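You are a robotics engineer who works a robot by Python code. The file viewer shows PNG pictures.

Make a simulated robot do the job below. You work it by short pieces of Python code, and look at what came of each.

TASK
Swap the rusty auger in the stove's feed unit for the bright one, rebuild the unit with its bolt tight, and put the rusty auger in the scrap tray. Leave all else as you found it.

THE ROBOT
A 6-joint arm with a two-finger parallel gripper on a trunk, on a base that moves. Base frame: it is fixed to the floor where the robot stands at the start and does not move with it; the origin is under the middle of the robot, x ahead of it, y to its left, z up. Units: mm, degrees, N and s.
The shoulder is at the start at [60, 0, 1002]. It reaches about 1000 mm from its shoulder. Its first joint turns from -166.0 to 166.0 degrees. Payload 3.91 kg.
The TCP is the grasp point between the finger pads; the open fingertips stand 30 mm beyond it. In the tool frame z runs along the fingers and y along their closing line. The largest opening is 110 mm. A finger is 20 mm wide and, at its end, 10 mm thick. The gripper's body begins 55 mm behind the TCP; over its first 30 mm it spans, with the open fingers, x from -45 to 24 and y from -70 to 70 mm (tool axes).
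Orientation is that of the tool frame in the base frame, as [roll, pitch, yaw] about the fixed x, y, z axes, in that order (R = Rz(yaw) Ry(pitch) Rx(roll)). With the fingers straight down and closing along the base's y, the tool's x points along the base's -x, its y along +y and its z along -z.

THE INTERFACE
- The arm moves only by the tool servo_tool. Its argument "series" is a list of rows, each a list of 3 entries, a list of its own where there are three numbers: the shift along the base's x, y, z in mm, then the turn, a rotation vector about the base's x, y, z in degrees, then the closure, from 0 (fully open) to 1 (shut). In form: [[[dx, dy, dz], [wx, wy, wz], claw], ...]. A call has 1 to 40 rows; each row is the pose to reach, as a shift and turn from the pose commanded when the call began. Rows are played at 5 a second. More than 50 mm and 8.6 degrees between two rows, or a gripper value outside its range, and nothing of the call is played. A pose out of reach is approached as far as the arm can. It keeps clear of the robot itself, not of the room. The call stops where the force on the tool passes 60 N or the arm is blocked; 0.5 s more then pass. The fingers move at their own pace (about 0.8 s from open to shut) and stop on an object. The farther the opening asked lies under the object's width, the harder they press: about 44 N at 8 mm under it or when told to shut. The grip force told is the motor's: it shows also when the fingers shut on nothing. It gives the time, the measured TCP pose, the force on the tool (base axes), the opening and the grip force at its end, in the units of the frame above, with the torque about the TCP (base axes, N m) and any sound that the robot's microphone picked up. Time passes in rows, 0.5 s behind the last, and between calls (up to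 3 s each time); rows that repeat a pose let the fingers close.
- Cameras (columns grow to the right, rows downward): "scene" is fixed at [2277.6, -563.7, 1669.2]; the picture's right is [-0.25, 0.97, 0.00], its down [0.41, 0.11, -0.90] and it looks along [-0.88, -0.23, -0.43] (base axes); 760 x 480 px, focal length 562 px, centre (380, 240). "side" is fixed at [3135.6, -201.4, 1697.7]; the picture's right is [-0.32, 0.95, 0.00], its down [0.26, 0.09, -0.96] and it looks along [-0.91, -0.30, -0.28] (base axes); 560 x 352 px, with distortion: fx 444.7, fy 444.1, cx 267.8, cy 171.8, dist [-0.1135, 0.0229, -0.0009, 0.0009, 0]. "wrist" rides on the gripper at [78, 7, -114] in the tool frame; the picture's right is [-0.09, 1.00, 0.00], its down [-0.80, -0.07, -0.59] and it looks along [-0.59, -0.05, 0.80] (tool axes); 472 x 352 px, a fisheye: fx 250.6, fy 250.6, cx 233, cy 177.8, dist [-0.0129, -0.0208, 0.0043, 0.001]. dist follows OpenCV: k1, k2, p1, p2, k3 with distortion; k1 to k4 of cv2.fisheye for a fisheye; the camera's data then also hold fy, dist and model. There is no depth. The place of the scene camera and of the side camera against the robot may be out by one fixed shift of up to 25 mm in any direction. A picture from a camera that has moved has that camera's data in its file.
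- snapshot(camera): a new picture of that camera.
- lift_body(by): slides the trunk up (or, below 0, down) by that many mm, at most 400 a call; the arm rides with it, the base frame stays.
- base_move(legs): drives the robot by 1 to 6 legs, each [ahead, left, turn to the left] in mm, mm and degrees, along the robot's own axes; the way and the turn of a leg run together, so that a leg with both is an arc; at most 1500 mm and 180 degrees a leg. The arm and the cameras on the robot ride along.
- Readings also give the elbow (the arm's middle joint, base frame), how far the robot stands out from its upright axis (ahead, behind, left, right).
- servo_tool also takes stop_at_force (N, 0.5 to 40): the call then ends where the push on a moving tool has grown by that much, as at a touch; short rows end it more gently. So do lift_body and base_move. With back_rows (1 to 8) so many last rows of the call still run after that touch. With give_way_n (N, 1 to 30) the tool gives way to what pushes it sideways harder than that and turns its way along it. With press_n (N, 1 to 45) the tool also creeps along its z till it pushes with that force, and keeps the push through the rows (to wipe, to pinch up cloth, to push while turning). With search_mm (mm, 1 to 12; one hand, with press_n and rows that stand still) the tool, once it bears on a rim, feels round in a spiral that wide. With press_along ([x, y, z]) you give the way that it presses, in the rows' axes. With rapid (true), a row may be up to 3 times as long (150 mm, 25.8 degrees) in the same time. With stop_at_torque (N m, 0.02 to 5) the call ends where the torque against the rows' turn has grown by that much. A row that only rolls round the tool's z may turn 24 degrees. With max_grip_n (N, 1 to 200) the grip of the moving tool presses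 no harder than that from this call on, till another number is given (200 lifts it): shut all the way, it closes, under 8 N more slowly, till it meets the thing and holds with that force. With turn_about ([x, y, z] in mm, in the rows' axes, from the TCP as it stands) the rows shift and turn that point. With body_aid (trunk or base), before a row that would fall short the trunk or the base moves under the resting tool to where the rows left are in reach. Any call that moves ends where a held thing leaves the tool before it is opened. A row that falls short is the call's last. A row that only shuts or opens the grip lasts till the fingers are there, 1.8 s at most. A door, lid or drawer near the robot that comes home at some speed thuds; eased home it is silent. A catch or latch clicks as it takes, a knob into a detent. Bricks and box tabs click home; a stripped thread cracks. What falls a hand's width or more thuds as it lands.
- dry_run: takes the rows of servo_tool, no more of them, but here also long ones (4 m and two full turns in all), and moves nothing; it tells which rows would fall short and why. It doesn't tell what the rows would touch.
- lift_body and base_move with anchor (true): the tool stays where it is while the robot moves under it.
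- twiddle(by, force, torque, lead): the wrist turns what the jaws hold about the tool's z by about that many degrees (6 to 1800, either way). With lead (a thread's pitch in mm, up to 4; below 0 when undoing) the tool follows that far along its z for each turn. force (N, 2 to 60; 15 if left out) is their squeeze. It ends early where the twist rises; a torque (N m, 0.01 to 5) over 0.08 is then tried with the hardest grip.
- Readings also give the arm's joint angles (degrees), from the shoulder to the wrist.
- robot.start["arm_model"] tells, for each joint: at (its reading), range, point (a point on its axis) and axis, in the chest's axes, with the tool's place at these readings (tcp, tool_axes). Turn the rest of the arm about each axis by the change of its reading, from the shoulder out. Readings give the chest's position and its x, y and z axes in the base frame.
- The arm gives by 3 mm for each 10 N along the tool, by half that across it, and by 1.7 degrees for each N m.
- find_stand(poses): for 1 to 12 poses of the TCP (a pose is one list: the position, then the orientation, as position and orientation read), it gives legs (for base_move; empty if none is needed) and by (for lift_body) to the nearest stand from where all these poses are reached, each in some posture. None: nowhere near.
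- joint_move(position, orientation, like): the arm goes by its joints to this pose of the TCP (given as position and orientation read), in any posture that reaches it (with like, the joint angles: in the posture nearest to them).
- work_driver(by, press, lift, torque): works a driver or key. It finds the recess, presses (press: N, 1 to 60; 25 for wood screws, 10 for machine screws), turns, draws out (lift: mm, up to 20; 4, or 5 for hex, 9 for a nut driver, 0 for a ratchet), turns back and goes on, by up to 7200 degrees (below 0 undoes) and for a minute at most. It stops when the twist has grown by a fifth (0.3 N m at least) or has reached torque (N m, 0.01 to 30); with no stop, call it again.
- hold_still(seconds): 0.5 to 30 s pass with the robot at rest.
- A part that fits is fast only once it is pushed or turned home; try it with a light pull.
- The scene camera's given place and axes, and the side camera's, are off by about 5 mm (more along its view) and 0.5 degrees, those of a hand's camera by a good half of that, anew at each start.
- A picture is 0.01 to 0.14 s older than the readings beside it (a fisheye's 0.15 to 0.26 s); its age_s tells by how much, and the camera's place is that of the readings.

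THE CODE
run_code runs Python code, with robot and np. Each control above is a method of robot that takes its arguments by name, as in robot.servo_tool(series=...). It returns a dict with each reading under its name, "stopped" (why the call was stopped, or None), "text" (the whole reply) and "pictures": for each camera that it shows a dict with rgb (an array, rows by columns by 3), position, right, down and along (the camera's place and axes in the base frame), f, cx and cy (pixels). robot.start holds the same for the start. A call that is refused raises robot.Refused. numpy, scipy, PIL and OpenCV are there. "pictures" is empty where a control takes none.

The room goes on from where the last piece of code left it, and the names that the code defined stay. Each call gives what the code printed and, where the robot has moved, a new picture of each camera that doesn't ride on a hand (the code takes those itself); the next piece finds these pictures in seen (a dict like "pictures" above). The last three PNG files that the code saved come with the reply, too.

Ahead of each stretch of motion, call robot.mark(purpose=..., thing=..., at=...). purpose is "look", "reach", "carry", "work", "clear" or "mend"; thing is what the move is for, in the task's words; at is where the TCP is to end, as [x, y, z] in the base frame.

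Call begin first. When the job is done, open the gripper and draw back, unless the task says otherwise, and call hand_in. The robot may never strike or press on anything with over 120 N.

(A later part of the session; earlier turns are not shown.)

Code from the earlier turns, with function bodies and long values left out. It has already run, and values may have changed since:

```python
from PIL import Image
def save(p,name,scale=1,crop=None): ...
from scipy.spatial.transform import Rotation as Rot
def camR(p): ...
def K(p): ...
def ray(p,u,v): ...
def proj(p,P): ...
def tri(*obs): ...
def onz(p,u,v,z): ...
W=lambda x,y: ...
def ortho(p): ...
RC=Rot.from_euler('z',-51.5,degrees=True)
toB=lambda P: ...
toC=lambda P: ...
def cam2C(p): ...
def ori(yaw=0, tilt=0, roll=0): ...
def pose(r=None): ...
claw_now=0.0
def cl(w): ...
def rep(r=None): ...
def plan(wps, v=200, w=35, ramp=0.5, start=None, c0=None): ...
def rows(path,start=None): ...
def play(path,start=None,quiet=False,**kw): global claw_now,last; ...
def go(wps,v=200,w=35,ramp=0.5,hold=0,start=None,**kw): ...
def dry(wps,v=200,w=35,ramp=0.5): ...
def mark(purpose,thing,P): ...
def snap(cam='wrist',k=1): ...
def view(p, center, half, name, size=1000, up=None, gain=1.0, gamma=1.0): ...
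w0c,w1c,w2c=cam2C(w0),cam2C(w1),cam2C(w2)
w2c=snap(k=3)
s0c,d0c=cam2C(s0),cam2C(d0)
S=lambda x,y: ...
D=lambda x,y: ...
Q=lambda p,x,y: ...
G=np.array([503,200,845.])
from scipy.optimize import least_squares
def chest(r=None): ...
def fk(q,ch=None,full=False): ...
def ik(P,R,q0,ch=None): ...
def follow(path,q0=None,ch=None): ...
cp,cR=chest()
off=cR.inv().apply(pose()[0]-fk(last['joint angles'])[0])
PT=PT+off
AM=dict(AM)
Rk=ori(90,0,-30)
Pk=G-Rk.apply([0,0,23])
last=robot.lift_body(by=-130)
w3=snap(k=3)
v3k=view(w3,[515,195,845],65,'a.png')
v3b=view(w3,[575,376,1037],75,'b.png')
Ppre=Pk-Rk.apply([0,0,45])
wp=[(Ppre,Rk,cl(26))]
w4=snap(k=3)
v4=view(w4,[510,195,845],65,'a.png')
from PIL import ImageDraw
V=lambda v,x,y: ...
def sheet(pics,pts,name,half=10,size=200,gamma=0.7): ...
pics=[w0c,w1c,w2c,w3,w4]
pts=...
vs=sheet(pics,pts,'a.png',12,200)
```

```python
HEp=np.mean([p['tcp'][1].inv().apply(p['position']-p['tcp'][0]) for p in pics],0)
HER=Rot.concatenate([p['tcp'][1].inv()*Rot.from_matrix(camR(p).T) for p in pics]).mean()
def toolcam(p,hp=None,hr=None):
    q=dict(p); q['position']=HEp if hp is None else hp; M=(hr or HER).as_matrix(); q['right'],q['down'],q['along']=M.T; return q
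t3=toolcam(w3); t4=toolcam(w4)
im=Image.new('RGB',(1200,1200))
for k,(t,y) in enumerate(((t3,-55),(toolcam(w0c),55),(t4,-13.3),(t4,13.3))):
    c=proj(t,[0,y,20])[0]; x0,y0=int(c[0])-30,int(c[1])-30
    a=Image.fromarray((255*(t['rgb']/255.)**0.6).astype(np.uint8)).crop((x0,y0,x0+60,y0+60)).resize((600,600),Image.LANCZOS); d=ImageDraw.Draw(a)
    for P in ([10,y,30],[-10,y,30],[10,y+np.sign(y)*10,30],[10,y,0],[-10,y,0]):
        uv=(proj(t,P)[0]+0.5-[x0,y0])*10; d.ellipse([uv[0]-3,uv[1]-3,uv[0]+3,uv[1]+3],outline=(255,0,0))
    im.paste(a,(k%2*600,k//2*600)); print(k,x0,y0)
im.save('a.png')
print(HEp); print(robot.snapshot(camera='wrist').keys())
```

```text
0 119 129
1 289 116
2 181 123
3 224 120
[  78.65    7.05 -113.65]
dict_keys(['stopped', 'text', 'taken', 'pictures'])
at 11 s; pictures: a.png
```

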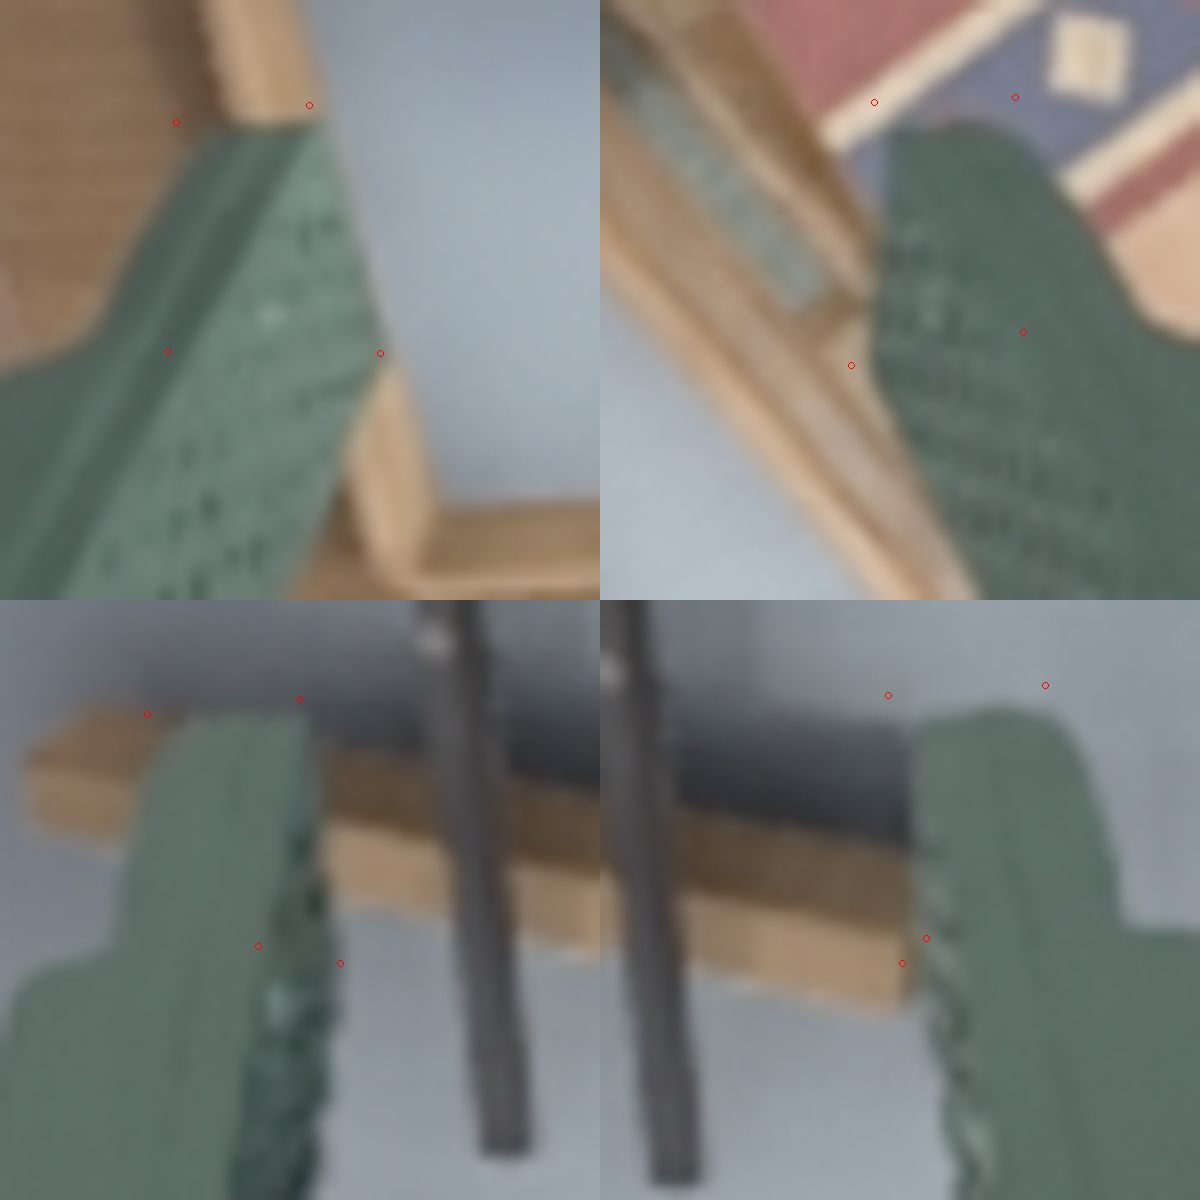

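```python
PICS={'w0':w0c,'w1':w1c,'w2':w2c,'w3':w3,'w4':w4}
OBS=[]
def unview(p,v,x,y):
    o,d=ray(v,x,y); return proj(p,o+200*d)[0]
def ob(name,pic,uv,sig=0.4): OBS.append((name,pic,np.array(uv,float),sig))
def obv(name,pic,v,x,y,sig=0.4): ob(name,pic,unview(v.get('src',PICS[pic]),v,x,y),sig)
def obq(name,pic,x,y,sig=0.7): ob(name,pic,(x/2.5-0.5,y/2.5-0.5),sig)
for i,xy in enumerate([(85,99),(92,90),(96,100),(100,105),(16,65)]): obv('kend','w%d'%i,vs[i,3],*xy)
for i,xy in enumerate([(89,88),(103,92),(103,97),(98,105)]): obv('f1','w%d'%i,vs[i,4],*xy)
for i,xy in enumerate([(91,102),(97,95),(102,93),(105,96)]): obv('boltmid','w%d'%i,vs[i,5],*xy,sig=0.25)
for nm,a,b in (('kshort',(853,342),(822,232)),('r1n',(853,748),(817,648)),('r1f',(834,218),(822,159)),('r2f',(308,220),(341,244))):
    obv(nm,'w3',v3k,*a); obv(nm,'w4',v4,*b)
obv('kbend','w3',v3k,864,592); obv('kbend','w4',v4,817,467)
obq('trayin','w3',411,446); obq('trayin','w4',162,94); obq('trayin','w2',436,376); obq('trayin','w0',139,289); obq('trayin','w1',188,254)
obq('b3','w3',637,352); obq('b3','w4',301,444); obq('b3','w2',627,287); obq('b3','w1',361,318); obq('b3','w0',331,366)
FING=[((1,-55),(150.7,140.8)),((-1,-55),(157.5,164.3)),((1,55),(317.5,128.2)),((-1,55),(315.5,152.3)),((1,-13.6),(211.4,133.5)),((1,13.6),(255.0,131.5))]
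HE=[HEp,HER]
def tcp_of(p):
    # mean of the TCP reading and of what the camera's own reading gives
    R2=Rot.from_matrix(camR(p).T)*HER.inv(); P2=p['position']-R2.apply(HEp)
    return (P2+p['tcp'][0])/2, Rot.concatenate([R2,p['tcp'][1]]).mean()
def mk(p,P,R,he):
    q=dict(p); q['position']=P+R.apply(he[0]); q['right'],q['down'],q['along']=(R*he[1]).as_matrix().T; q['T']=(P,R); return q
def fix(p): return mk(p,*tcp_of(p),HE)
def BA(show=True):
    global HE,X3,CAM
    names=sorted({o[0] for o in OBS}); pn=list(PICS); T0={k:tcp_of(PICS[k]) for k in pn}
    x0=np.r_[np.zeros(8+6*len(pn)),np.concatenate([tri(*[(PICS[o[1]],*o[2]) for o in OBS if o[0]==nm])[0] for nm in names])]
    def un(x):
        he=[HEp+x[:3],Rot.from_rotvec(x[3:6],degrees=True)*HER]
        cams={k:mk(PICS[k],T0[k][0]+x[8+6*i:11+6*i],Rot.from_rotvec(x[11+6*i:14+6*i],degrees=True)*T0[k][1],he) for i,k in enumerate(pn)}
        return he,cams,dict(zip(names,x[8+6*len(pn):].reshape(-1,3)))
    def res(x):
        he,cams,X=un(x); t=toolcam(w3,*he)
        r=[x[:3]/2.5,x[3:6]/0.3,x[6:8]/0.7,(x[8:8+6*len(pn)].reshape(-1,6)/[.4,.4,.4,.08,.08,.08]).ravel()]
        r+=[(proj(t,[s*(9.5+x[6]),y,30+x[7]])[0]-uv)/0.5 for (s,y),uv in FING]
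        r+=[(proj(cams[k],X[nm])[0]-uv)/sg for nm,k,uv,sg in OBS]
        return np.concatenate(r)
    s=least_squares(res,x0,loss='soft_l1',f_scale=2); HE,CAM,X3=un(s.x)
    sd=np.sqrt(np.diag(np.linalg.inv(s.jac.T@s.jac)))
    print('he',s.x[:8],'sd',sd[:8],'cost',round(s.cost,1))
    if show:
        for i,k in enumerate(pn): print(' ',k,s.x[8+6*i:14+6*i])
        for i,nm in enumerate(names): print(nm,X3[nm],'sd',sd[8+6*len(pn)+3*i:][:3],[round(float(np.linalg.norm(proj(CAM[o[1]],X3[nm])[0]-o[2])),1) for o in OBS if o[0]==nm])
BA()
```

```text
he [ 0.19 -0.48  0.58  0.19  0.09 -0.01 -0.14 -0.24] sd [0.47 0.47 0.79 0.12 0.13 0.16 0.18 0.65] cost 12.6
  w0 [ 0.25 -0.13  0.07 -0.02 -0.07 -0.01]
  w1 [-0.15 -0.04 -0.11  0.    0.05 -0.02]
  w2 [-0.08  0.1  -0.05  0.03  0.03  0.02]
  w3 [ 0.08 -0.02  0.24 -0.04 -0.02 -0.01]
  w4 [-0.09  0.1  -0.14  0.    0.02  0.02]
b3 [674.14 288.09 865.46] sd [1.5  1.22 1.77] [0.2, 0.4, 0.1, 0.1, 1.0]
boltmid [ 526.38  373.17 1039.6 ] sd [0.83 0.85 1.74] [0.1, 0.1, 0.1, 0.1]
f1 [ 512.8  422.4 1010.5] sd [1.04 1.36 2.41] [0.2, 0.1, 0.3, 0.3]
kbend [499.62 150.24 861.46] sd [1.05 0.54 1.71] [0.0, 0.0]
kend [499.22 240.7  862.75] sd [0.68 0.8  1.19] [0.4, 0.2, 0.2, 0.3, 0.1]
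kshort [531.84 149.61 862.58] sd [1.18 0.56 1.56] [0.2, 0.1]
r1f [548.56 150.49 857.8 ] sd [1.26 0.59 1.57] [0.3, 0.1]
r1n [480.54 151.27 856.36] sd [0.96 0.55 1.92] [0.3, 0.1]
r2f [549.2  218.83 858.19] sd [1.01 0.81 1.33] [0.1, 0.0]
trayin [761.66  87.3  845.13] sd [2.42 1.28 2.23] [1.4, 0.4, 0.8, 0.3, 0.9]
at 11 s; pictures: none, as the robot has not moved
```

```python
G=np.array([499.3,202,861.5]); Pk=G-Rk.apply([0,0,23])
mark('reach','hex key',Pk)
go([(Pk,Rk,cl(13))],v=30,ramp=0.3,stop_at_force=5)
w5=snap(k=2); f5=fix(w5)
v5=view(f5,[505,185,861],55,'a.png')
for nm in ('kshort','kbend','kend'): print(nm,proj(v5,X3[nm]))
```

```text
t 13.0 P [486.69 201.42 881.5 ] yaw 89.78 tilt 0.23 roll -30.20 F [-0.76 -0.16  1.  ] M [ 0.   -0.01 -0.02] w 14.0 g 0.0 J [22.3, 27.7, 0.0, 109.0, 37.4, 18.6, -145.5] stop None
   | joints allow a turn about the tool's z of: [310.0, -30.0]
kshort [[818.18 245.22]]
kbend [[813.72 500.02]]
kend [[ 78.75 587.79]]
at 13 s; pictures: scene, side, a.png
```

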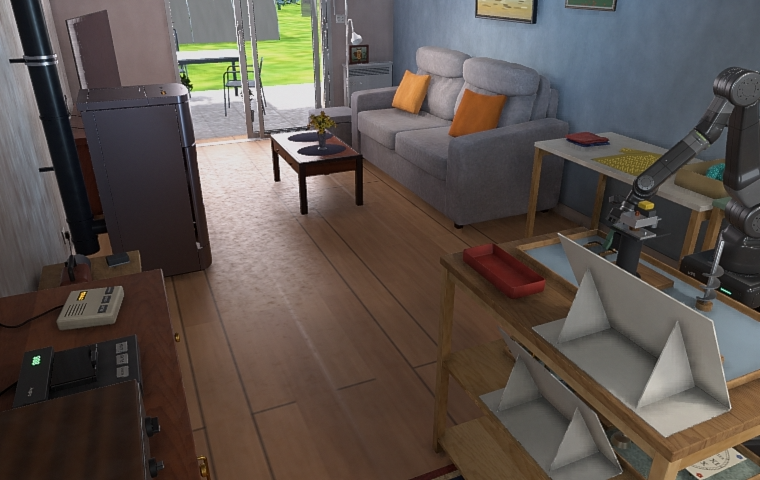

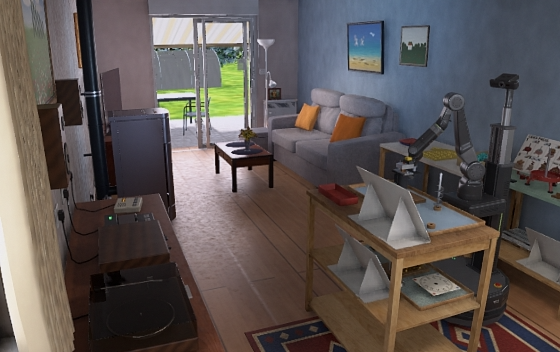

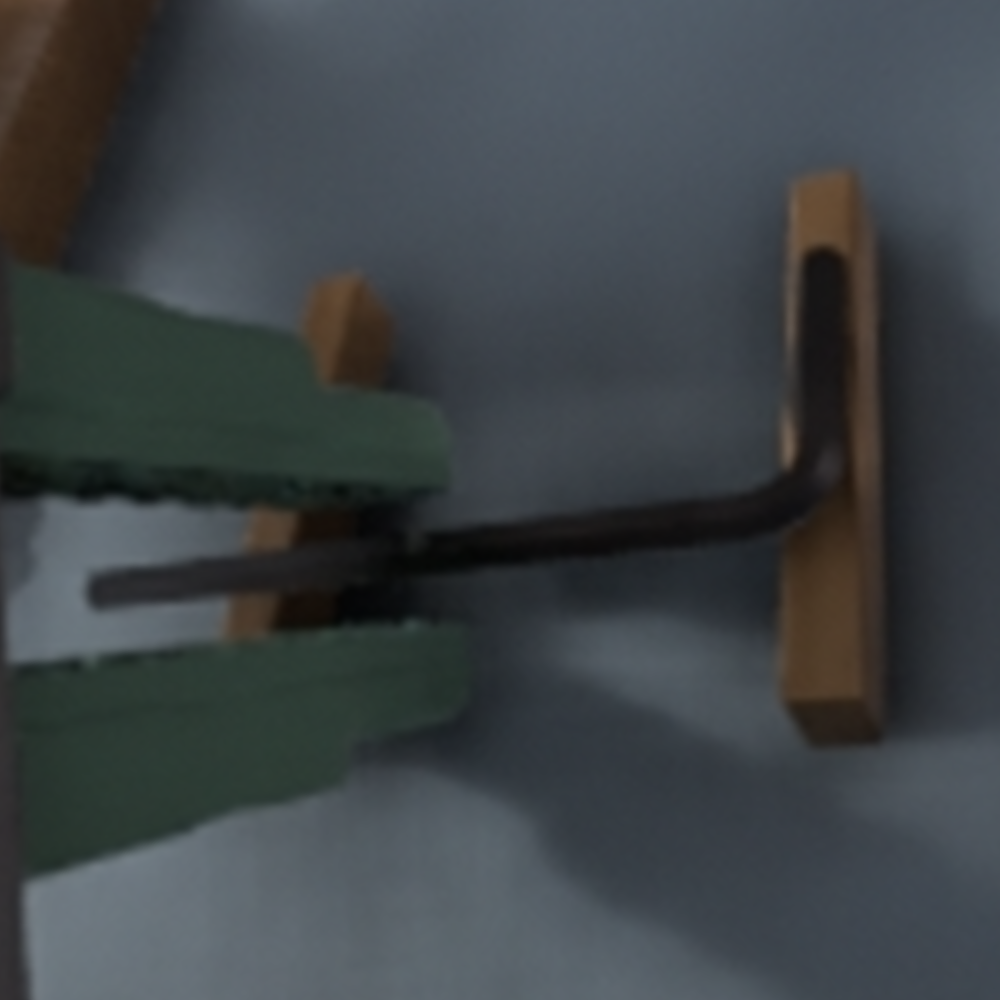

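```python
_view=view
def view(p,*a,**k):
    v=_view(p,*a,**k); v['src']=p; return v
v5['src']=f5; PICS['w5']=w5
for nm,xy in (('kshort',(824,250)),('kend',(88,594)),('r1n',(821,697)),('r1f',(825,175)),('r2f',(337,277))): obv(nm,'w5',v5,*xy)
BA()
P,R=pose()
play([(P,R,1.0)]*2)
Pk_act,Rk_act=pose()
w6=snap(k=2); f6=fix(w6); v6=view(f6,[505,185,861],55,'a.png')
for nm in ('kshort','kbend','kend'): print(nm,proj(v6,X3[nm]), CAM['w5']['T'][1].inv().apply(X3[nm]-CAM['w5']['T'][0]))
```

```text
he [ 0.28 -0.64  0.53  0.14  0.06 -0.03 -0.13 -0.3 ] sd [0.46 0.45 0.79 0.11 0.13 0.15 0.17 0.65] cost 18.3
  w0 [ 0.23 -0.12  0.06 -0.02 -0.06 -0.01]
  w1 [-0.13 -0.05 -0.1  -0.    0.04 -0.02]
  w2 [-0.08  0.1  -0.04  0.03  0.03  0.02]
  w3 [ 0.13  0.01  0.22 -0.03 -0.03  0.01]
  w4 [-0.01 -0.11 -0.67 -0.02  0.04  0.03]
  w5 [-0.13  0.19  0.42  0.02 -0.02 -0.02]
b3 [674.95 288.55 864.28] sd [1.47 1.18 1.72] [0.2, 0.4, 0.1, 0.0, 1.1]
boltmid [ 526.58  373.54 1039.24] sd [0.83 0.83 1.73] [0.1, 0.1, 0.1, 0.1]
f1 [ 512.97  422.88 1010.12] sd [1.04 1.35 2.4 ] [0.2, 0.1, 0.3, 0.3]
kbend [500.09 150.17 860.32] sd [1.03 0.51 1.64] [0.1, 0.0]
kend [499.43 241.01 861.5 ] sd [0.61 0.76 1.04] [0.4, 0.2, 0.2, 0.4, 0.3, 0.3]
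kshort [532.4  149.54 861.41] sd [1.16 0.48 1.43] [0.3, 0.1, 0.0]
r1f [549.14 150.53 856.48] sd [1.24 0.5  1.43] [0.4, 0.1, 0.2]
r1n [481.28 151.22 855.28] sd [0.92 0.5  1.84] [0.5, 0.5, 0.5]
r2f [550.01 218.96 856.5 ] sd [0.95 0.78 1.19] [0.1, 0.5, 0.4]
trayin [762.66  87.26 843.81] sd [2.37 1.25 2.17] [1.3, 0.5, 0.8, 0.3, 0.9]
t 13.9 P [486.69 200.78 880.4 ] yaw 89.84 tilt 0.12 roll -30.30 F [0.2  0.73 0.2 ] M [-0.04  0.01  0.04] w 4.0 g 43.7 J [22.3, 27.7, 0.0, 108.9, 37.2, 18.7, -145.2] stop None
   | mean force: [0.21, 0.12, 0.72]
   | joints allow a turn about the tool's z of: [310.0, -30.0]
kshort [[821.35 246.99]] [ 52.2  -29.3   40.71]
kbend [[816.63 501.61]] [51.62 -0.85 25.37]
kend [[ 86.47 591.76]] [-39.21  -0.62  24.17]
at 14 s; pictures: scene, side, a.png
```

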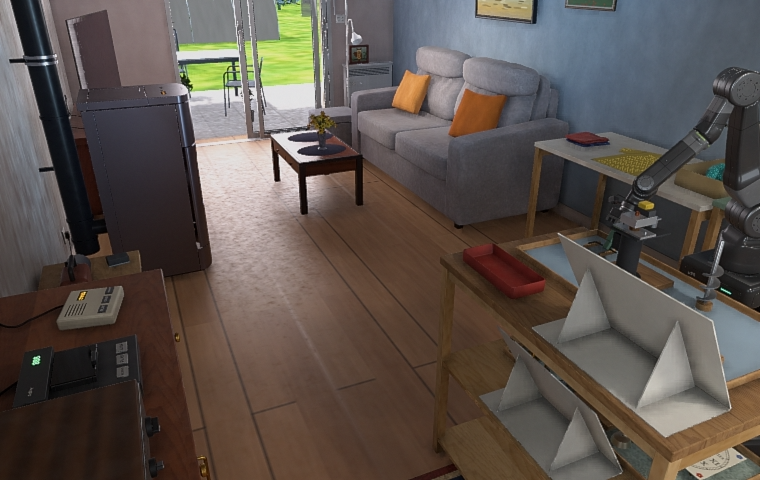

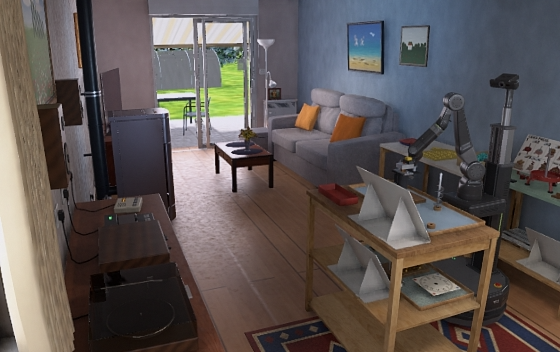

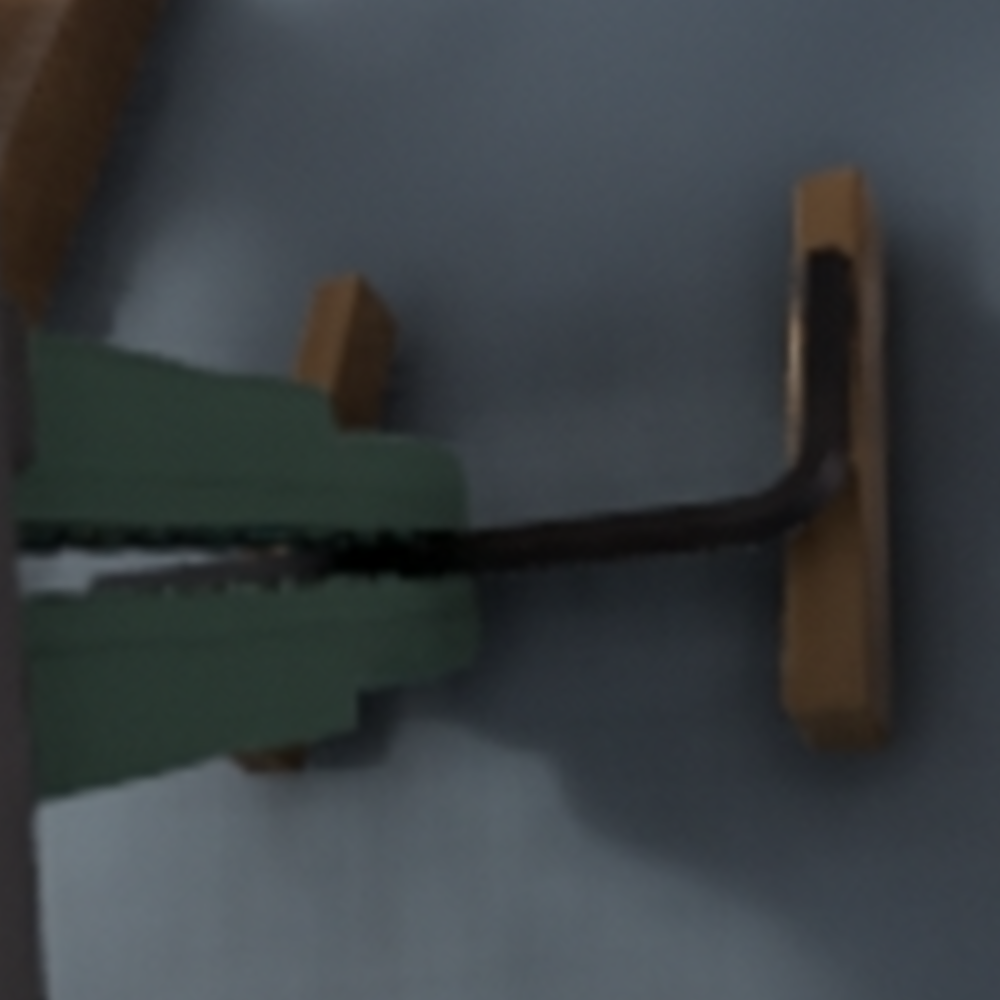

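```python
def boxpts(x,y,z,s=12):
    g=[np.linspace(a,b,max(2,int((b-a)/s)+1)) for a,b in (x,y,z)]
    return np.array(np.meshgrid(*g)).reshape(3,-1).T
BODY=np.r_[boxpts((-45,24),(-70,70),(-85,-55)),boxpts((-50,42),(-72,72),(-135,-85)),boxpts((-42,42),(-42,42),(-250,-135)),boxpts((40,100),(-20,35),(-140,-95))]
def fingpts(w): return np.r_[boxpts((-10,10),(w/2,w/2+10),(12,30),5),boxpts((-10,10),(-w/2-10,-w/2),(12,30),5),boxpts((-11,11),(w/2,w/2+16),(-55,12),6),boxpts((-11,11),(-w/2-16,-w/2),(-55,12),6)]
OB={'flange':((510,655),(320,426),(1000,1022)),'tube':((575,655),(310,415),(860,1000)),'gear':((556,650),(341,406),(1020,1062)),'motor':((560,612),(343,404),(1060,1098)),
    'bolt':((514,556),(360,387),(1010,1043)),'auger':((485,530),(540,592),(840,1065)),'board':((490,677),(287,462),(840,865)),'table':((380,1050),(0,930),(700,845)),'card':((800,1000),(460,900),(840,1125))}
def clear(path,extra=None,obs=None):
    out={}
    for k,b in (obs or OB).items():
        lo=np.array([x[0] for x in b]); hi=np.array([x[1] for x in b]); best=[]
        for grp in range(2 if extra is None else 3):
            ds=[]
            for p,rr,c in path:
                X=p+rr.apply([BODY,fingpts(110*(1-c)),extra][grp]); ds.append(np.linalg.norm(np.maximum(0,np.maximum(lo-X,X-hi)),axis=1).min())
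            best.append((int(min(ds)),int(np.argmin(ds))))
        if min(b_[0] for b_ in best)<50: out[k]=best
    print(len(path),'rows; clearance (body,fingers,held):',out)
TIP=np.array([52,-28,40.5]); BEND=np.array([52,0,24.3])
KEYP=np.r_[np.linspace(TIP,BEND,6),np.linspace(BEND,[-39,0,24.3],12)]
bolt=np.array([526.6,373.5,1042.3])
def usepose(yw,tip): 
    R=ori(90+yw,0,60); return np.array(tip)-R.apply(TIP),R
Pu,Ru=usepose(75,bolt+[0,0,14])
P,R=pose()
wp=[(P+[0,0,45],R,1,120),([470,250,1130],ori(115,0,12),1),(Pu+[-12,-15,45],ori(158,0,54),1),(Pu,Ru,1,100)]
path=plan(wp); clear(path,KEYP); print(follow(path).round(0)[::3]); dry(wp)
clear([(*usepose(y,bolt-[0,0,4]),1) for y in range(65,165,10)])
```

```text
23 rows; clearance (body,fingers,held): {'flange': [(61, 4), (60, 22), (34, 22)], 'gear': [(69, 6), (66, 22), (29, 22)], 'motor': [(44, 16), (65, 22), (33, 22)], 'bolt': [(89, 5), (44, 22), (13, 22)], 'auger': [(24, 22), (90, 22), (151, 22)], 'board': [(84, 0), (75, 0), (47, 0)], 'table': [(52, 0), (9, 0), (19, 0)]}
[[  22.   27.    0.  109.   38.   19. -146.    0.]
 [  19.   19.    0.  107.   18.   31. -126.    0.]
 [  13.   15.    0.   95.    2.   61. -117.    0.]
 [   7.   16.    0.   82.   -5.   90. -120.    0.]
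 [  -5.   17.    0.   80.  -15.  100. -122.    0.]
 [ -17.   20.    0.   82.  -25.  107. -126.    0.]
 [ -27.   24.    0.   84.  -34.  112. -131.    0.]
 [ -31.   28.    0.   88.  -39.  109. -131.    0.]]
23 rows: every row is in reach
10 rows; clearance (body,fingers,held): {'flange': [(59, 3), (37, 9)], 'gear': [(62, 0), (41, 9)], 'motor': [(53, 0), (43, 9)], 'bolt': [(81, 5), (28, 7)], 'auger': [(4, 0), (77, 0)]}
at 14 s; pictures: scene, side
```

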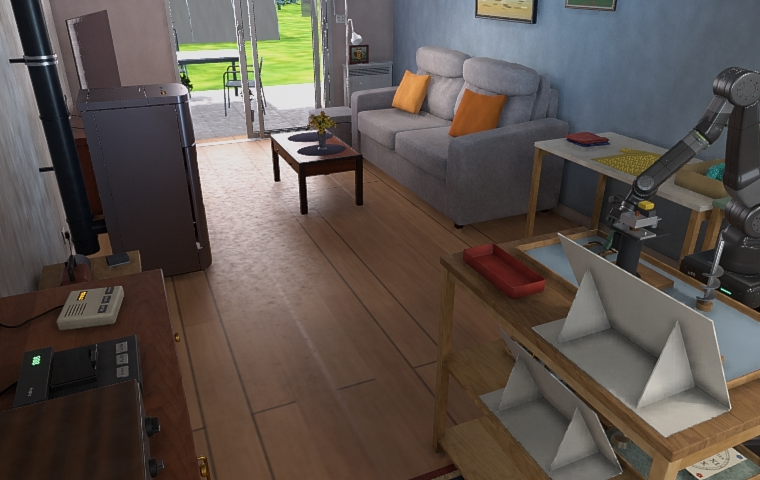

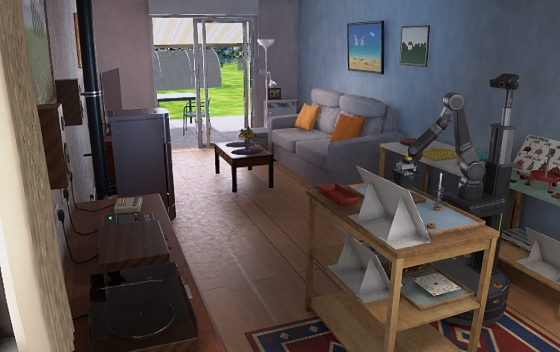

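```python
print(tri(Q(CAM['w2'],1041,166),Q(CAM['w3'],1167,234)))
print(tri(Q(CAM['w0'],689,443),Q(CAM['w1'],675,388),Q(CAM['w2'],912,113),Q(CAM['w3'],990,143)))
sc=cam2C(seen['scene']); sd_=cam2C(seen['side'])
im=Image.new('RGB',(1400,700))
P,R=pose()
for i,c in enumerate((sc,sd_)):
    v=view(c,P+R.apply([0,0,-110]),170,None,700,up=[0,0,1],gamma=0.6); a=Image.fromarray(v['rgb']); d=ImageDraw.Draw(a)
    for z,y in ((-55,70),(-85,70),(-135,70),(-205,40),(30,10)):
        uv=proj(v,P+R.apply([[0,-y,z],[0,y,z]])); d.line(uv.ravel().tolist(),fill=(255,0,0))
    im.paste(a,(700*i,0))
im.save('a.png')
P,R=w0c['tcp']; v=view(s0c,P+R.apply([0,0,-90]),150,None,900,up=[0,0,1],gamma=0.6); a=Image.fromarray(v['rgb']); d=ImageDraw.Draw(a)
for z,y in ((-55,70),(-85,70),(-135,70),(-205,40),(30,55)):
    uv=proj(v,P+R.apply([[0,-y,z],[0,y,z]])); d.line(uv.ravel().tolist(),fill=(255,0,0))
a.save('b.png')
```

```text
(array([ 513.55,  577.35, 1041.42]), [0.64, 0.64])
(array([508.8 , 565.62, 857.37]), [1.31, 0.47, 1.43, 2.12])
at 14 s; pictures: a.png, b.png
```

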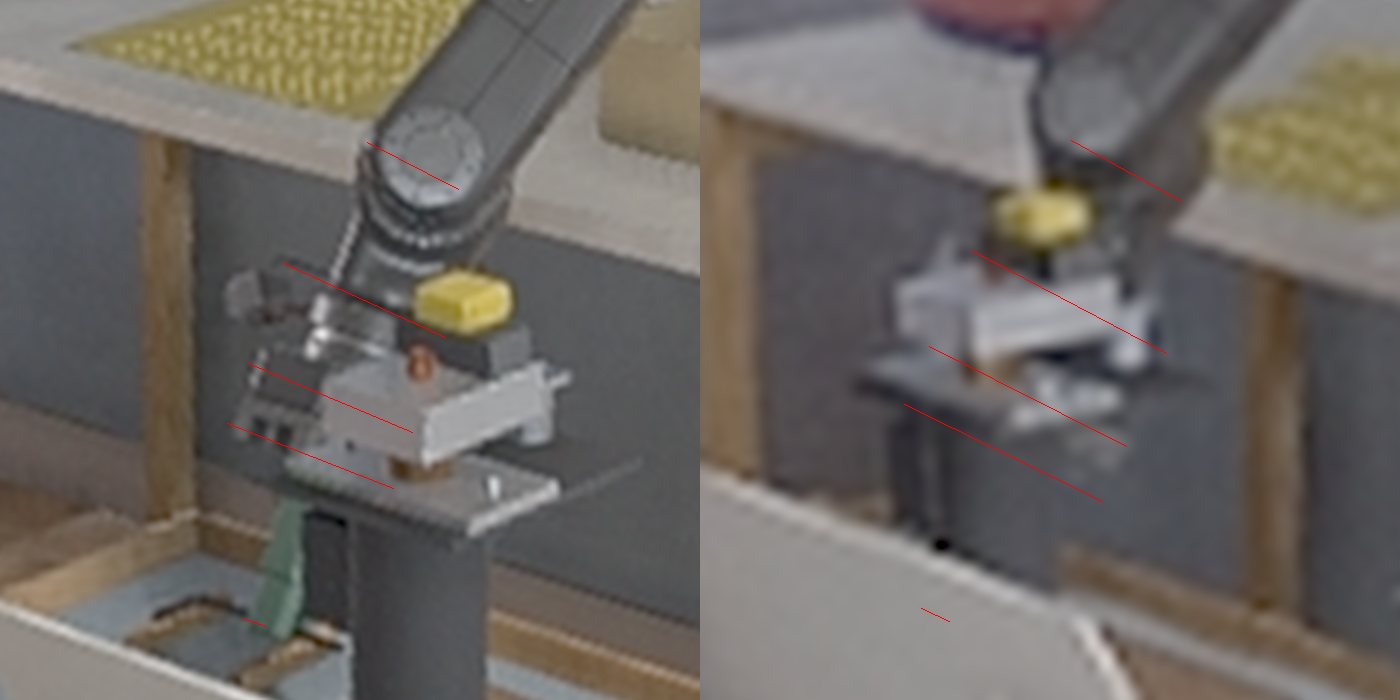

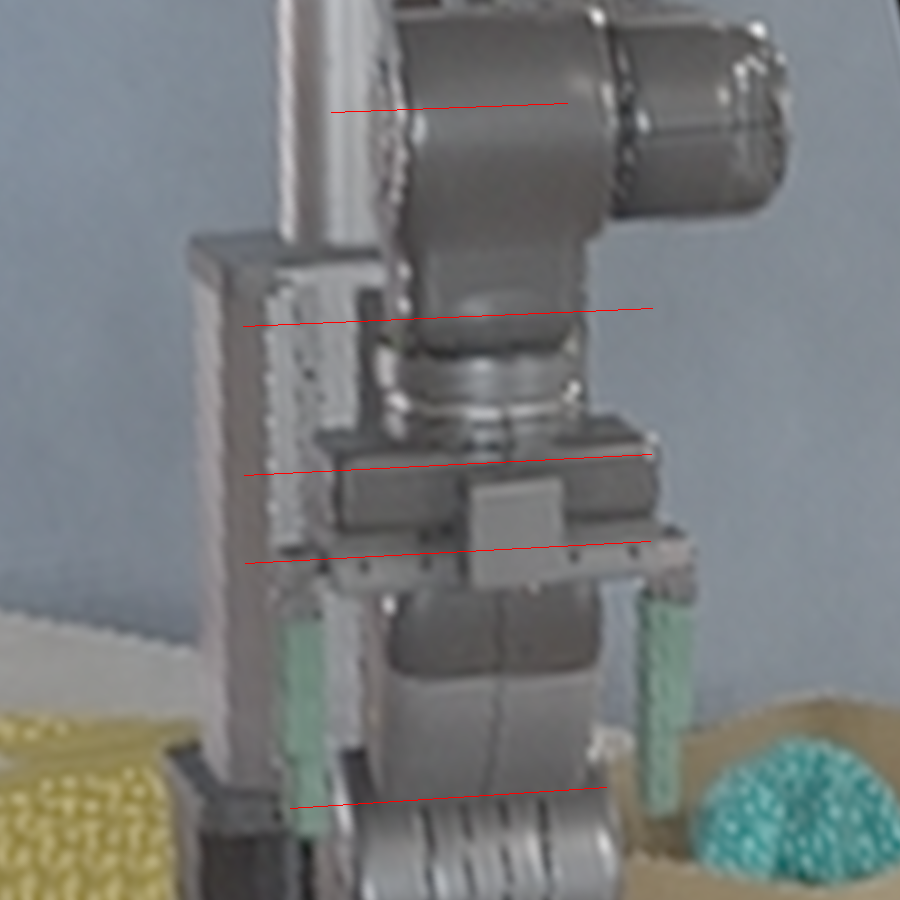

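```python
BODY=np.r_[boxpts((-24,24),(-60,60),(-102,-55)),boxpts((-45,0),(-17,17),(-95,-55)),boxpts((-37,37),(-37,37),(-250,-100)),boxpts((40,100),(-15,30),(-145,-100))]
OB['auger']=((485,535),(545,595),(840,1060))
mark('carry','hex key to the bolt',Pu)
play(path)
w7=snap(k=4); f7=fix(w7); save(w7,'w7.png',2.5)
v7=view(f7,bolt+[0,0,10],40,'a.png',up=[0,0,1],gamma=0.65)
P,R=f7['T']; print(proj(v7,[bolt,P+R.apply(TIP),P+R.apply(BEND)]))
```

```text
t 19.5 P [ 481.36  408.69 1100.9 ] yaw 165.07 tilt 0.20 roll 60.10 F [ 0.09  0.44 -0.4 ] M [0.02 0.02 0.06] w 4.0 g 43.9 J [-30.8, 28.8, 0.0, 89.1, -39.6, 108.4, -130.5] stop None
   | joints allow a turn about the tool's z of: [300.0, -40.0]
[[500.   588.32]
 [522.91 470.45]
 [526.08 116.14]]
at 20 s; pictures: scene, side, w7.png, a.png
```

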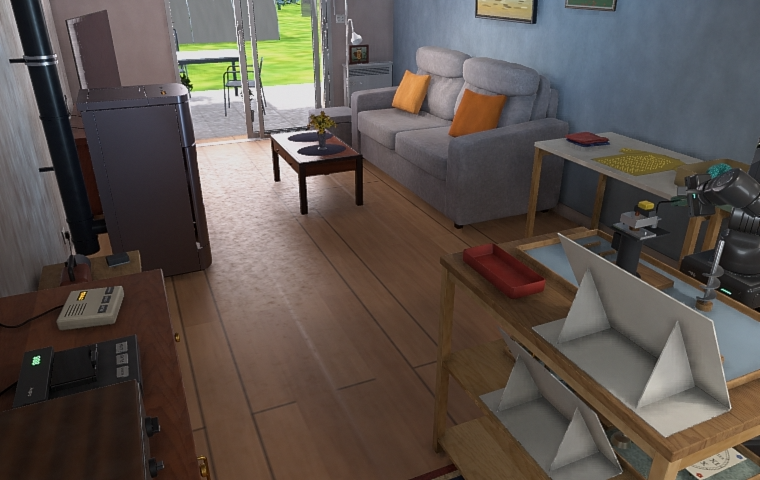

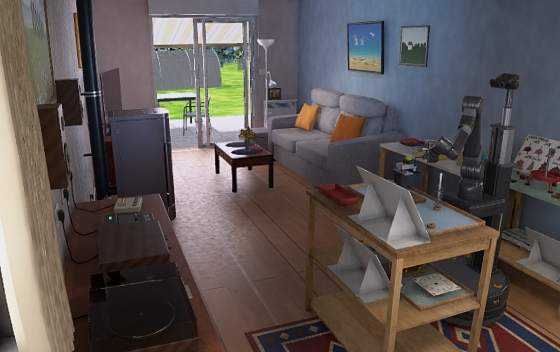

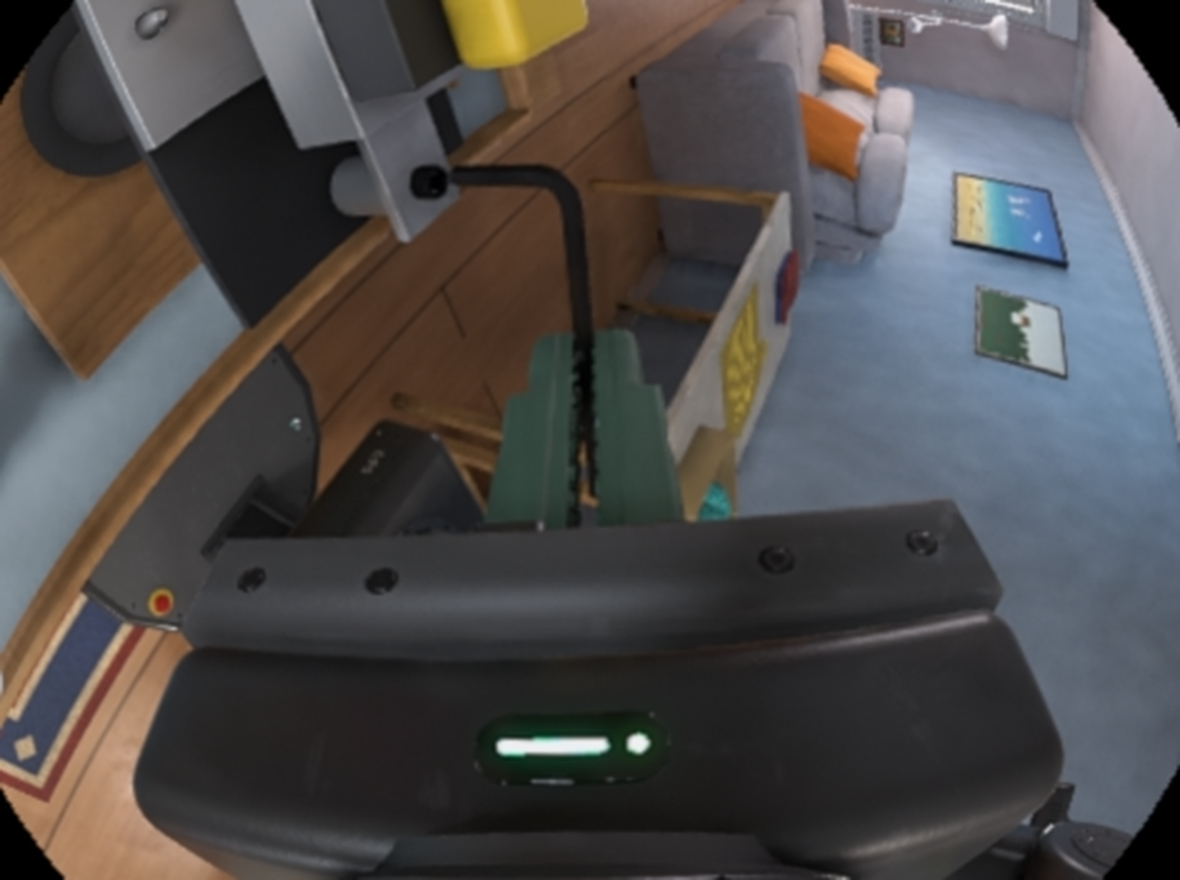

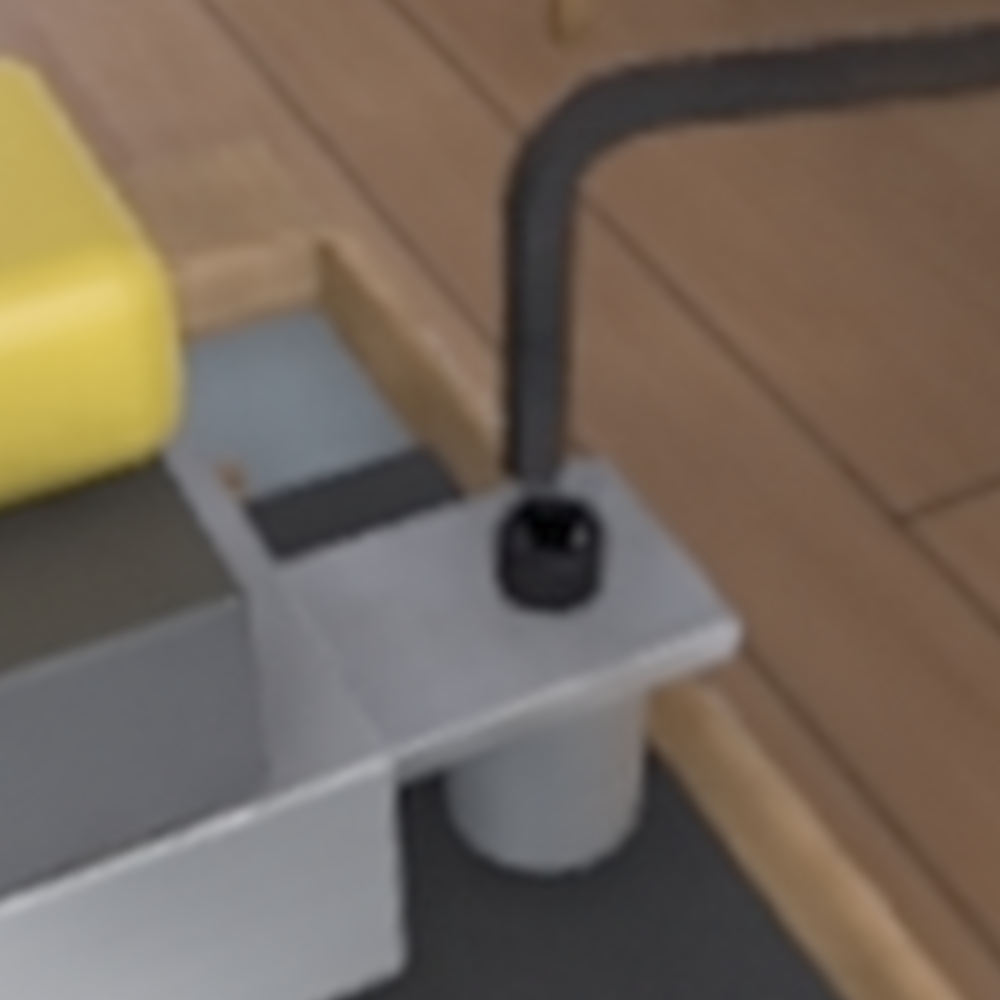

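```python
PICS['w7']=w7
obv('boltmid','w7',v7,551,553,0.25)
obv('tabR','w7',v7,605,456); obv('tabR','w3',v3b,546,901)
obv('tabL','w7',v7,738,622); obv('tabL','w3',v3b,384,895)
obv('f2','w7',v7,423,445); obv('f2','w3',v3b,889,966); obq('f2','w2',679,133)
obv('gL','w7',v7,387,757); obv('gL','w3',v3b,264,583)
obq('f1','w7',247,329)
def BA(show=True,sp=0.4,sr=0.08):
    global HE,X3,CAM
    names=sorted({o[0] for o in OBS}); pn=list(PICS); T0={k:tcp_of(PICS[k]) for k in pn}; n0=14+6*len(pn)
    x0=np.r_[np.zeros(n0),np.concatenate([tri(*[(PICS[o[1]],*o[2]) for o in OBS if o[0]==nm])[0] for nm in names])]
    def un(x):
        he=[HEp+x[:3],Rot.from_rotvec(x[3:6],degrees=True)*HER]; cams={}
        for i,k in enumerate(pn):
            d=x[14+6*i:20+6*i]+(x[8:14] if k in('w0','w1') else 0)
            cams[k]=mk(PICS[k],T0[k][0]+d[:3],Rot.from_rotvec(d[3:],degrees=True)*T0[k][1],he)
        return he,cams,dict(zip(names,x[n0:].reshape(-1,3)))
    def res(x):
        he,cams,X=un(x); t=toolcam(w3,*he)
        r=[x[:3]/2.5,x[3:6]/0.3,x[6:8]/0.7,x[8:14]/[4,4,2,.3,.3,.3],(x[14:n0].reshape(-1,6)/[sp,sp,sp,sr,sr,sr]).ravel()]
        r+=[(proj(t,[s*(9.5+x[6]),y,30+x[7]])[0]-uv)/0.5 for (s,y),uv in FING]
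        r+=[(proj(cams[k],X[nm])[0]-uv)/sg for nm,k,uv,sg in OBS]
        return np.concatenate(r)
    s=least_squares(res,x0,loss='soft_l1',f_scale=2); HE,CAM,X3=un(s.x)
    sd=np.sqrt(np.diag(np.linalg.inv(s.jac.T@s.jac)))
    print('he',s.x[:8],'base',s.x[8:14],'cost',round(s.cost,1))
    if show:
        for i,k in enumerate(pn): print(' ',k,s.x[14+6*i:20+6*i])
        for i,nm in enumerate(names): print(nm,X3[nm],'sd',sd[n0+3*i:][:3],[round(float(np.linalg.norm(proj(CAM[o[1]],X3[nm])[0]-o[2])),1) for o in OBS if o[0]==nm])
BA(sp=0.8,sr=0.2)
v7z=view(f7,onz(v7,545,520,1045),12,'a.png',up=[0,0,1],gamma=0.6,gain=2)
v3z=view(CAM['w3'],X3['boltmid'],12,'b.png',gamma=0.6,gain=2)
print('tip',CAM['w7']['T'][0]+CAM['w7']['T'][1].apply(TIP))
```

```text
he [ 0.66 -1.06  0.68  0.05  0.   -0.17 -0.08  0.  ] base [ 0.07 -0.49  0.67  0.02  0.   -0.07] cost 21.8
  w0 [ 0.2   0.09  0.31 -0.01 -0.08  0.01]
  w1 [-0.2  -0.11 -0.2   0.02  0.08 -0.04]
  w2 [-0.45 -0.11 -0.21  0.04  0.09  0.14]
  w3 [-0.39  0.61  0.73 -0.14 -0.06  0.06]
  w4 [ 0.02  0.09 -0.95 -0.04  0.15  0.1 ]
  w5 [-0.51  0.36  0.46  0.06 -0.07 -0.07]
  w7 [ 2.12 -1.05 -0.19 -0.04 -0.05  0.02]
b3 [675.24 289.61 863.01] sd [1.79 1.34 2.1 ] [0.4, 0.3, 0.2, 0.2, 0.7]
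boltmid [ 524.12  372.21 1043.9 ] sd [0.72 0.72 1.07] [0.2, 0.1, 0.2, 0.3, 0.1]
f1 [ 512.14  423.19 1010.52] sd [0.87 0.88 1.42] [0.7, 0.2, 0.1, 0.5, 0.3]
f2 [ 511.93  321.02 1011.58] sd [0.71 0.72 1.34] [0.1, 0.1, 0.6]
gL [ 551.11  399.42 1060.91] sd [0.79 0.88 1.1 ] [0.0, 0.1]
kbend [500.28 150.25 859.85] sd [1.27 0.69 1.99] [0.1, 0.0]
kend [499.28 241.29 861.03] sd [0.84 0.95 1.31] [0.1, 0.2, 0.1, 0.4, 0.2, 0.3]
kshort [532.66 149.71 860.8 ] sd [1.41 0.67 1.76] [0.3, 0.1, 0.1]
r1f [549.45 150.74 855.82] sd [1.5  0.69 1.77] [0.4, 0.1, 0.1]
r1n [481.33 151.24 854.84] sd [1.15 0.7  2.19] [0.4, 0.3, 0.4]
r2f [550.06 219.34 855.9 ] sd [1.2  0.96 1.5 ] [0.1, 0.3, 0.3]
tabL [ 512.72  383.99 1041.09] sd [0.78 0.78 1.13] [0.1, 0.1]
tabR [ 512.24  360.62 1040.91] sd [0.74 0.74 1.13] [0.1, 0.2]
trayin [763.59  88.1  842.48] sd [2.82 1.48 2.73] [1.0, 0.3, 0.6, 0.3, 0.6]
tip [ 527.29  373.5  1055.59]
at 20 s; pictures: a.png, b.png
```

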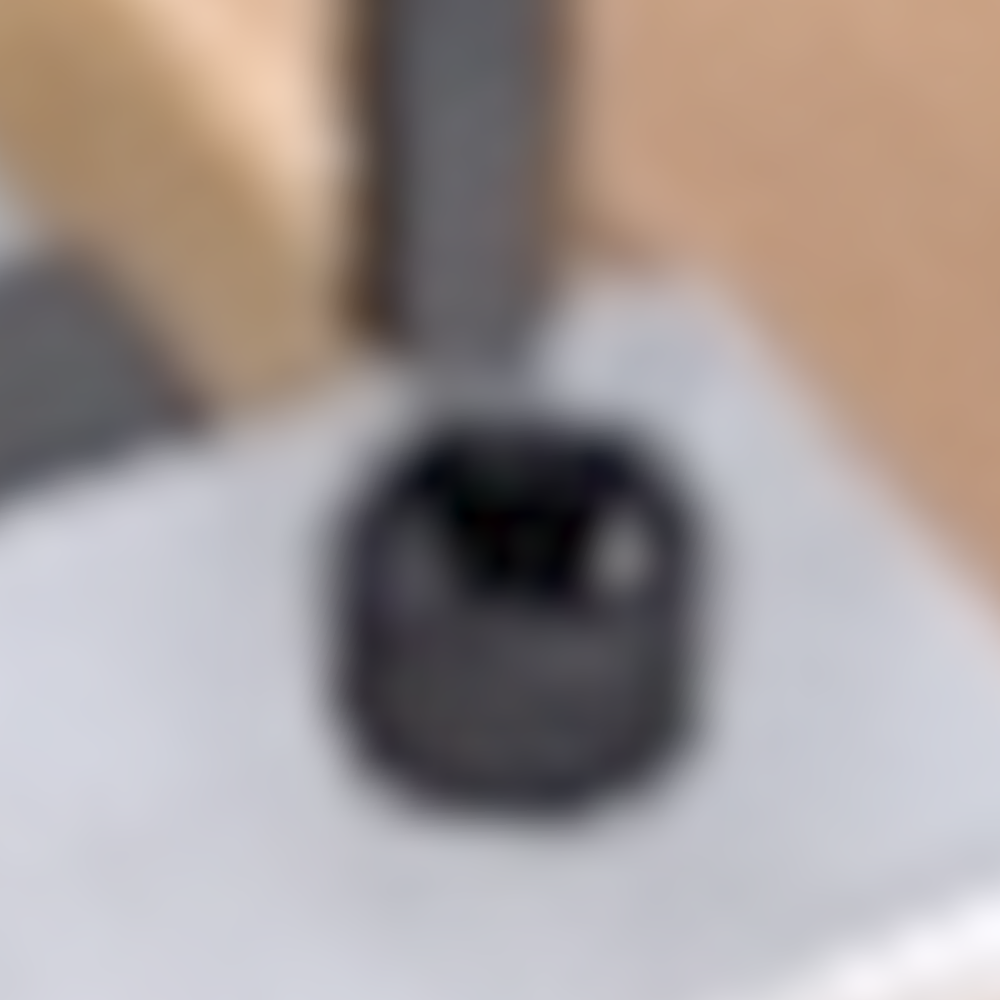

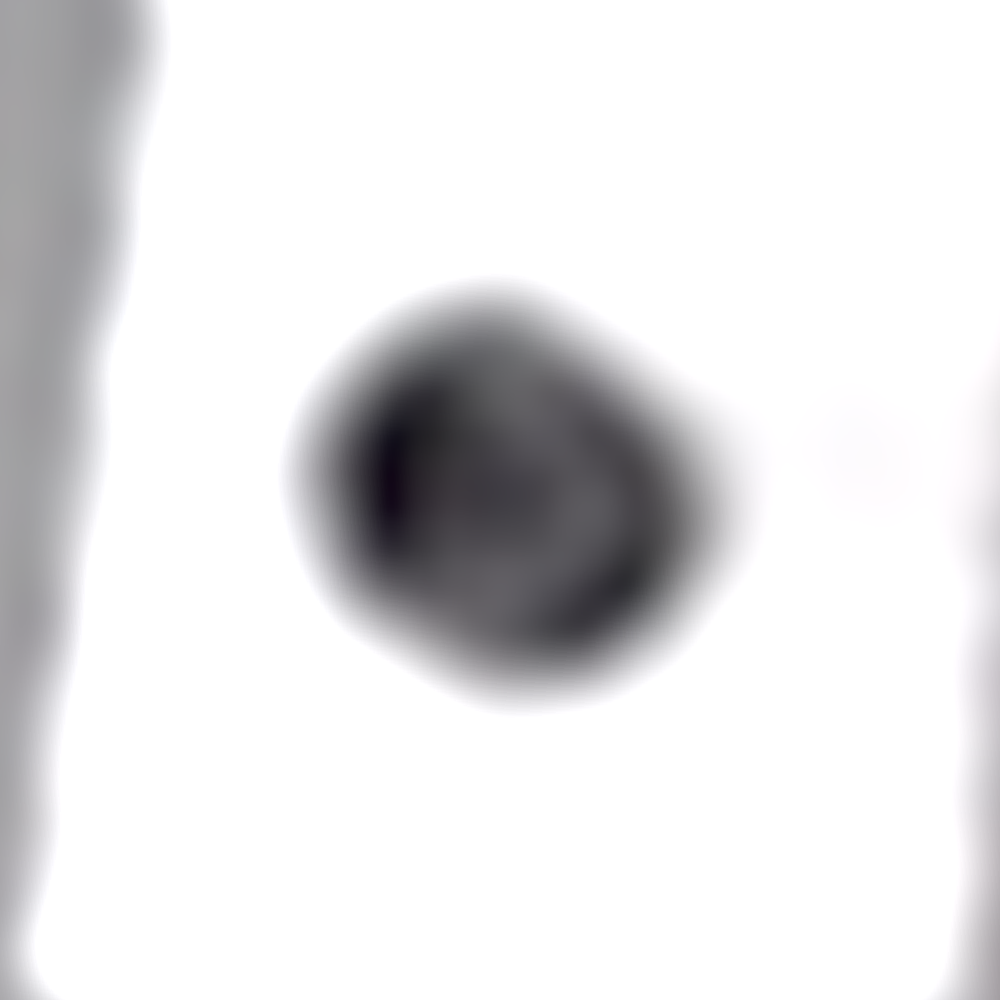

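```python
def tip_tool(v,x,y):
    uv=unview(v['src'],v,x,y); o,d=ray(toolcam(w7,*HE),*uv); nrm=np.array([0,0.5,0.866])
    return o+d*((BEND-o)@nrm)/(d@nrm)
T5=CAM['w5']['T']; print([T5[1].inv().apply(X3[k]-T5[0]) for k in ('kshort','kbend','kend')])
TIP=tip_tool(v7z,447,322); print('TIP',TIP)
c7=CAM['w7']; tipw=c7['T'][0]+c7['T'][1].apply(TIP)
btop=onz(c7,*unview(f7,v7z,520,543),1046.2); print(tipw,btop,btop-tipw)
def rel(steps,about=None,claw=None,quiet=False,**kw):
    # steps: list of (shift, rotvec deg) in the cart frame, from the commanded pose
    global last,claw_now
    if claw is not None: claw_now=claw
    ser=[[[float(x) for x in toB(s)],[float(x) for x in toB(w)],float(claw_now)] for s,w in steps]
    if about is not None: kw['turn_about']=[float(x) for x in toB(about)]
    last=robot.servo_tool(series=ser,**kw)
    if not quiet: rep()
    return last
def lin(d,n,w=(0,0,0),hold=0): return [(np.array(d,float)*min(i,n)/n,np.array(w,float)*min(i,n)/n) for i in range(1,n+1+hold)]
d=btop-tipw+[0,0,2.0]
mark('work','bolt, loosen with the hex key',pose()[0]+d-[0,0,5])
rel(lin(d,3))
def tipview(name='a.png',half=12,k=3):
    w=snap(k=k); f=fix(w); P,R=f['T']
    return w,f,view(f,P+R.apply(TIP),half,name,up=[0,0,1],gamma=0.6,gain=1.8)
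w8,f8,v8=tipview()
```

```text
[array([ 52.18, -29.56,  41.61]), array([51.73, -1.12, 26.08]), array([-39.32,  -0.49,  24.73])]
TIP [ 51.51 -28.05  40.5 ]
[ 526.83  373.65 1055.54] [ 524.06  372.11 1046.2 ] [-2.77 -1.54 -9.34]
t 20.5 P [ 479.7   406.44 1093.  ] yaw 165.07 tilt 0.20 roll 60.10 F [ 0.45  0.41 -0.2 ] M [-0.02  0.02 -0.01] w 4.0 g 44.3 J [-30.8, 28.8, 0.0, 90.1, -39.4, 107.6, -129.8] stop None
   | joints allow a turn about the tool's z of: [300.0, -40.0]
at 21 s; pictures: scene, side, a.png
```

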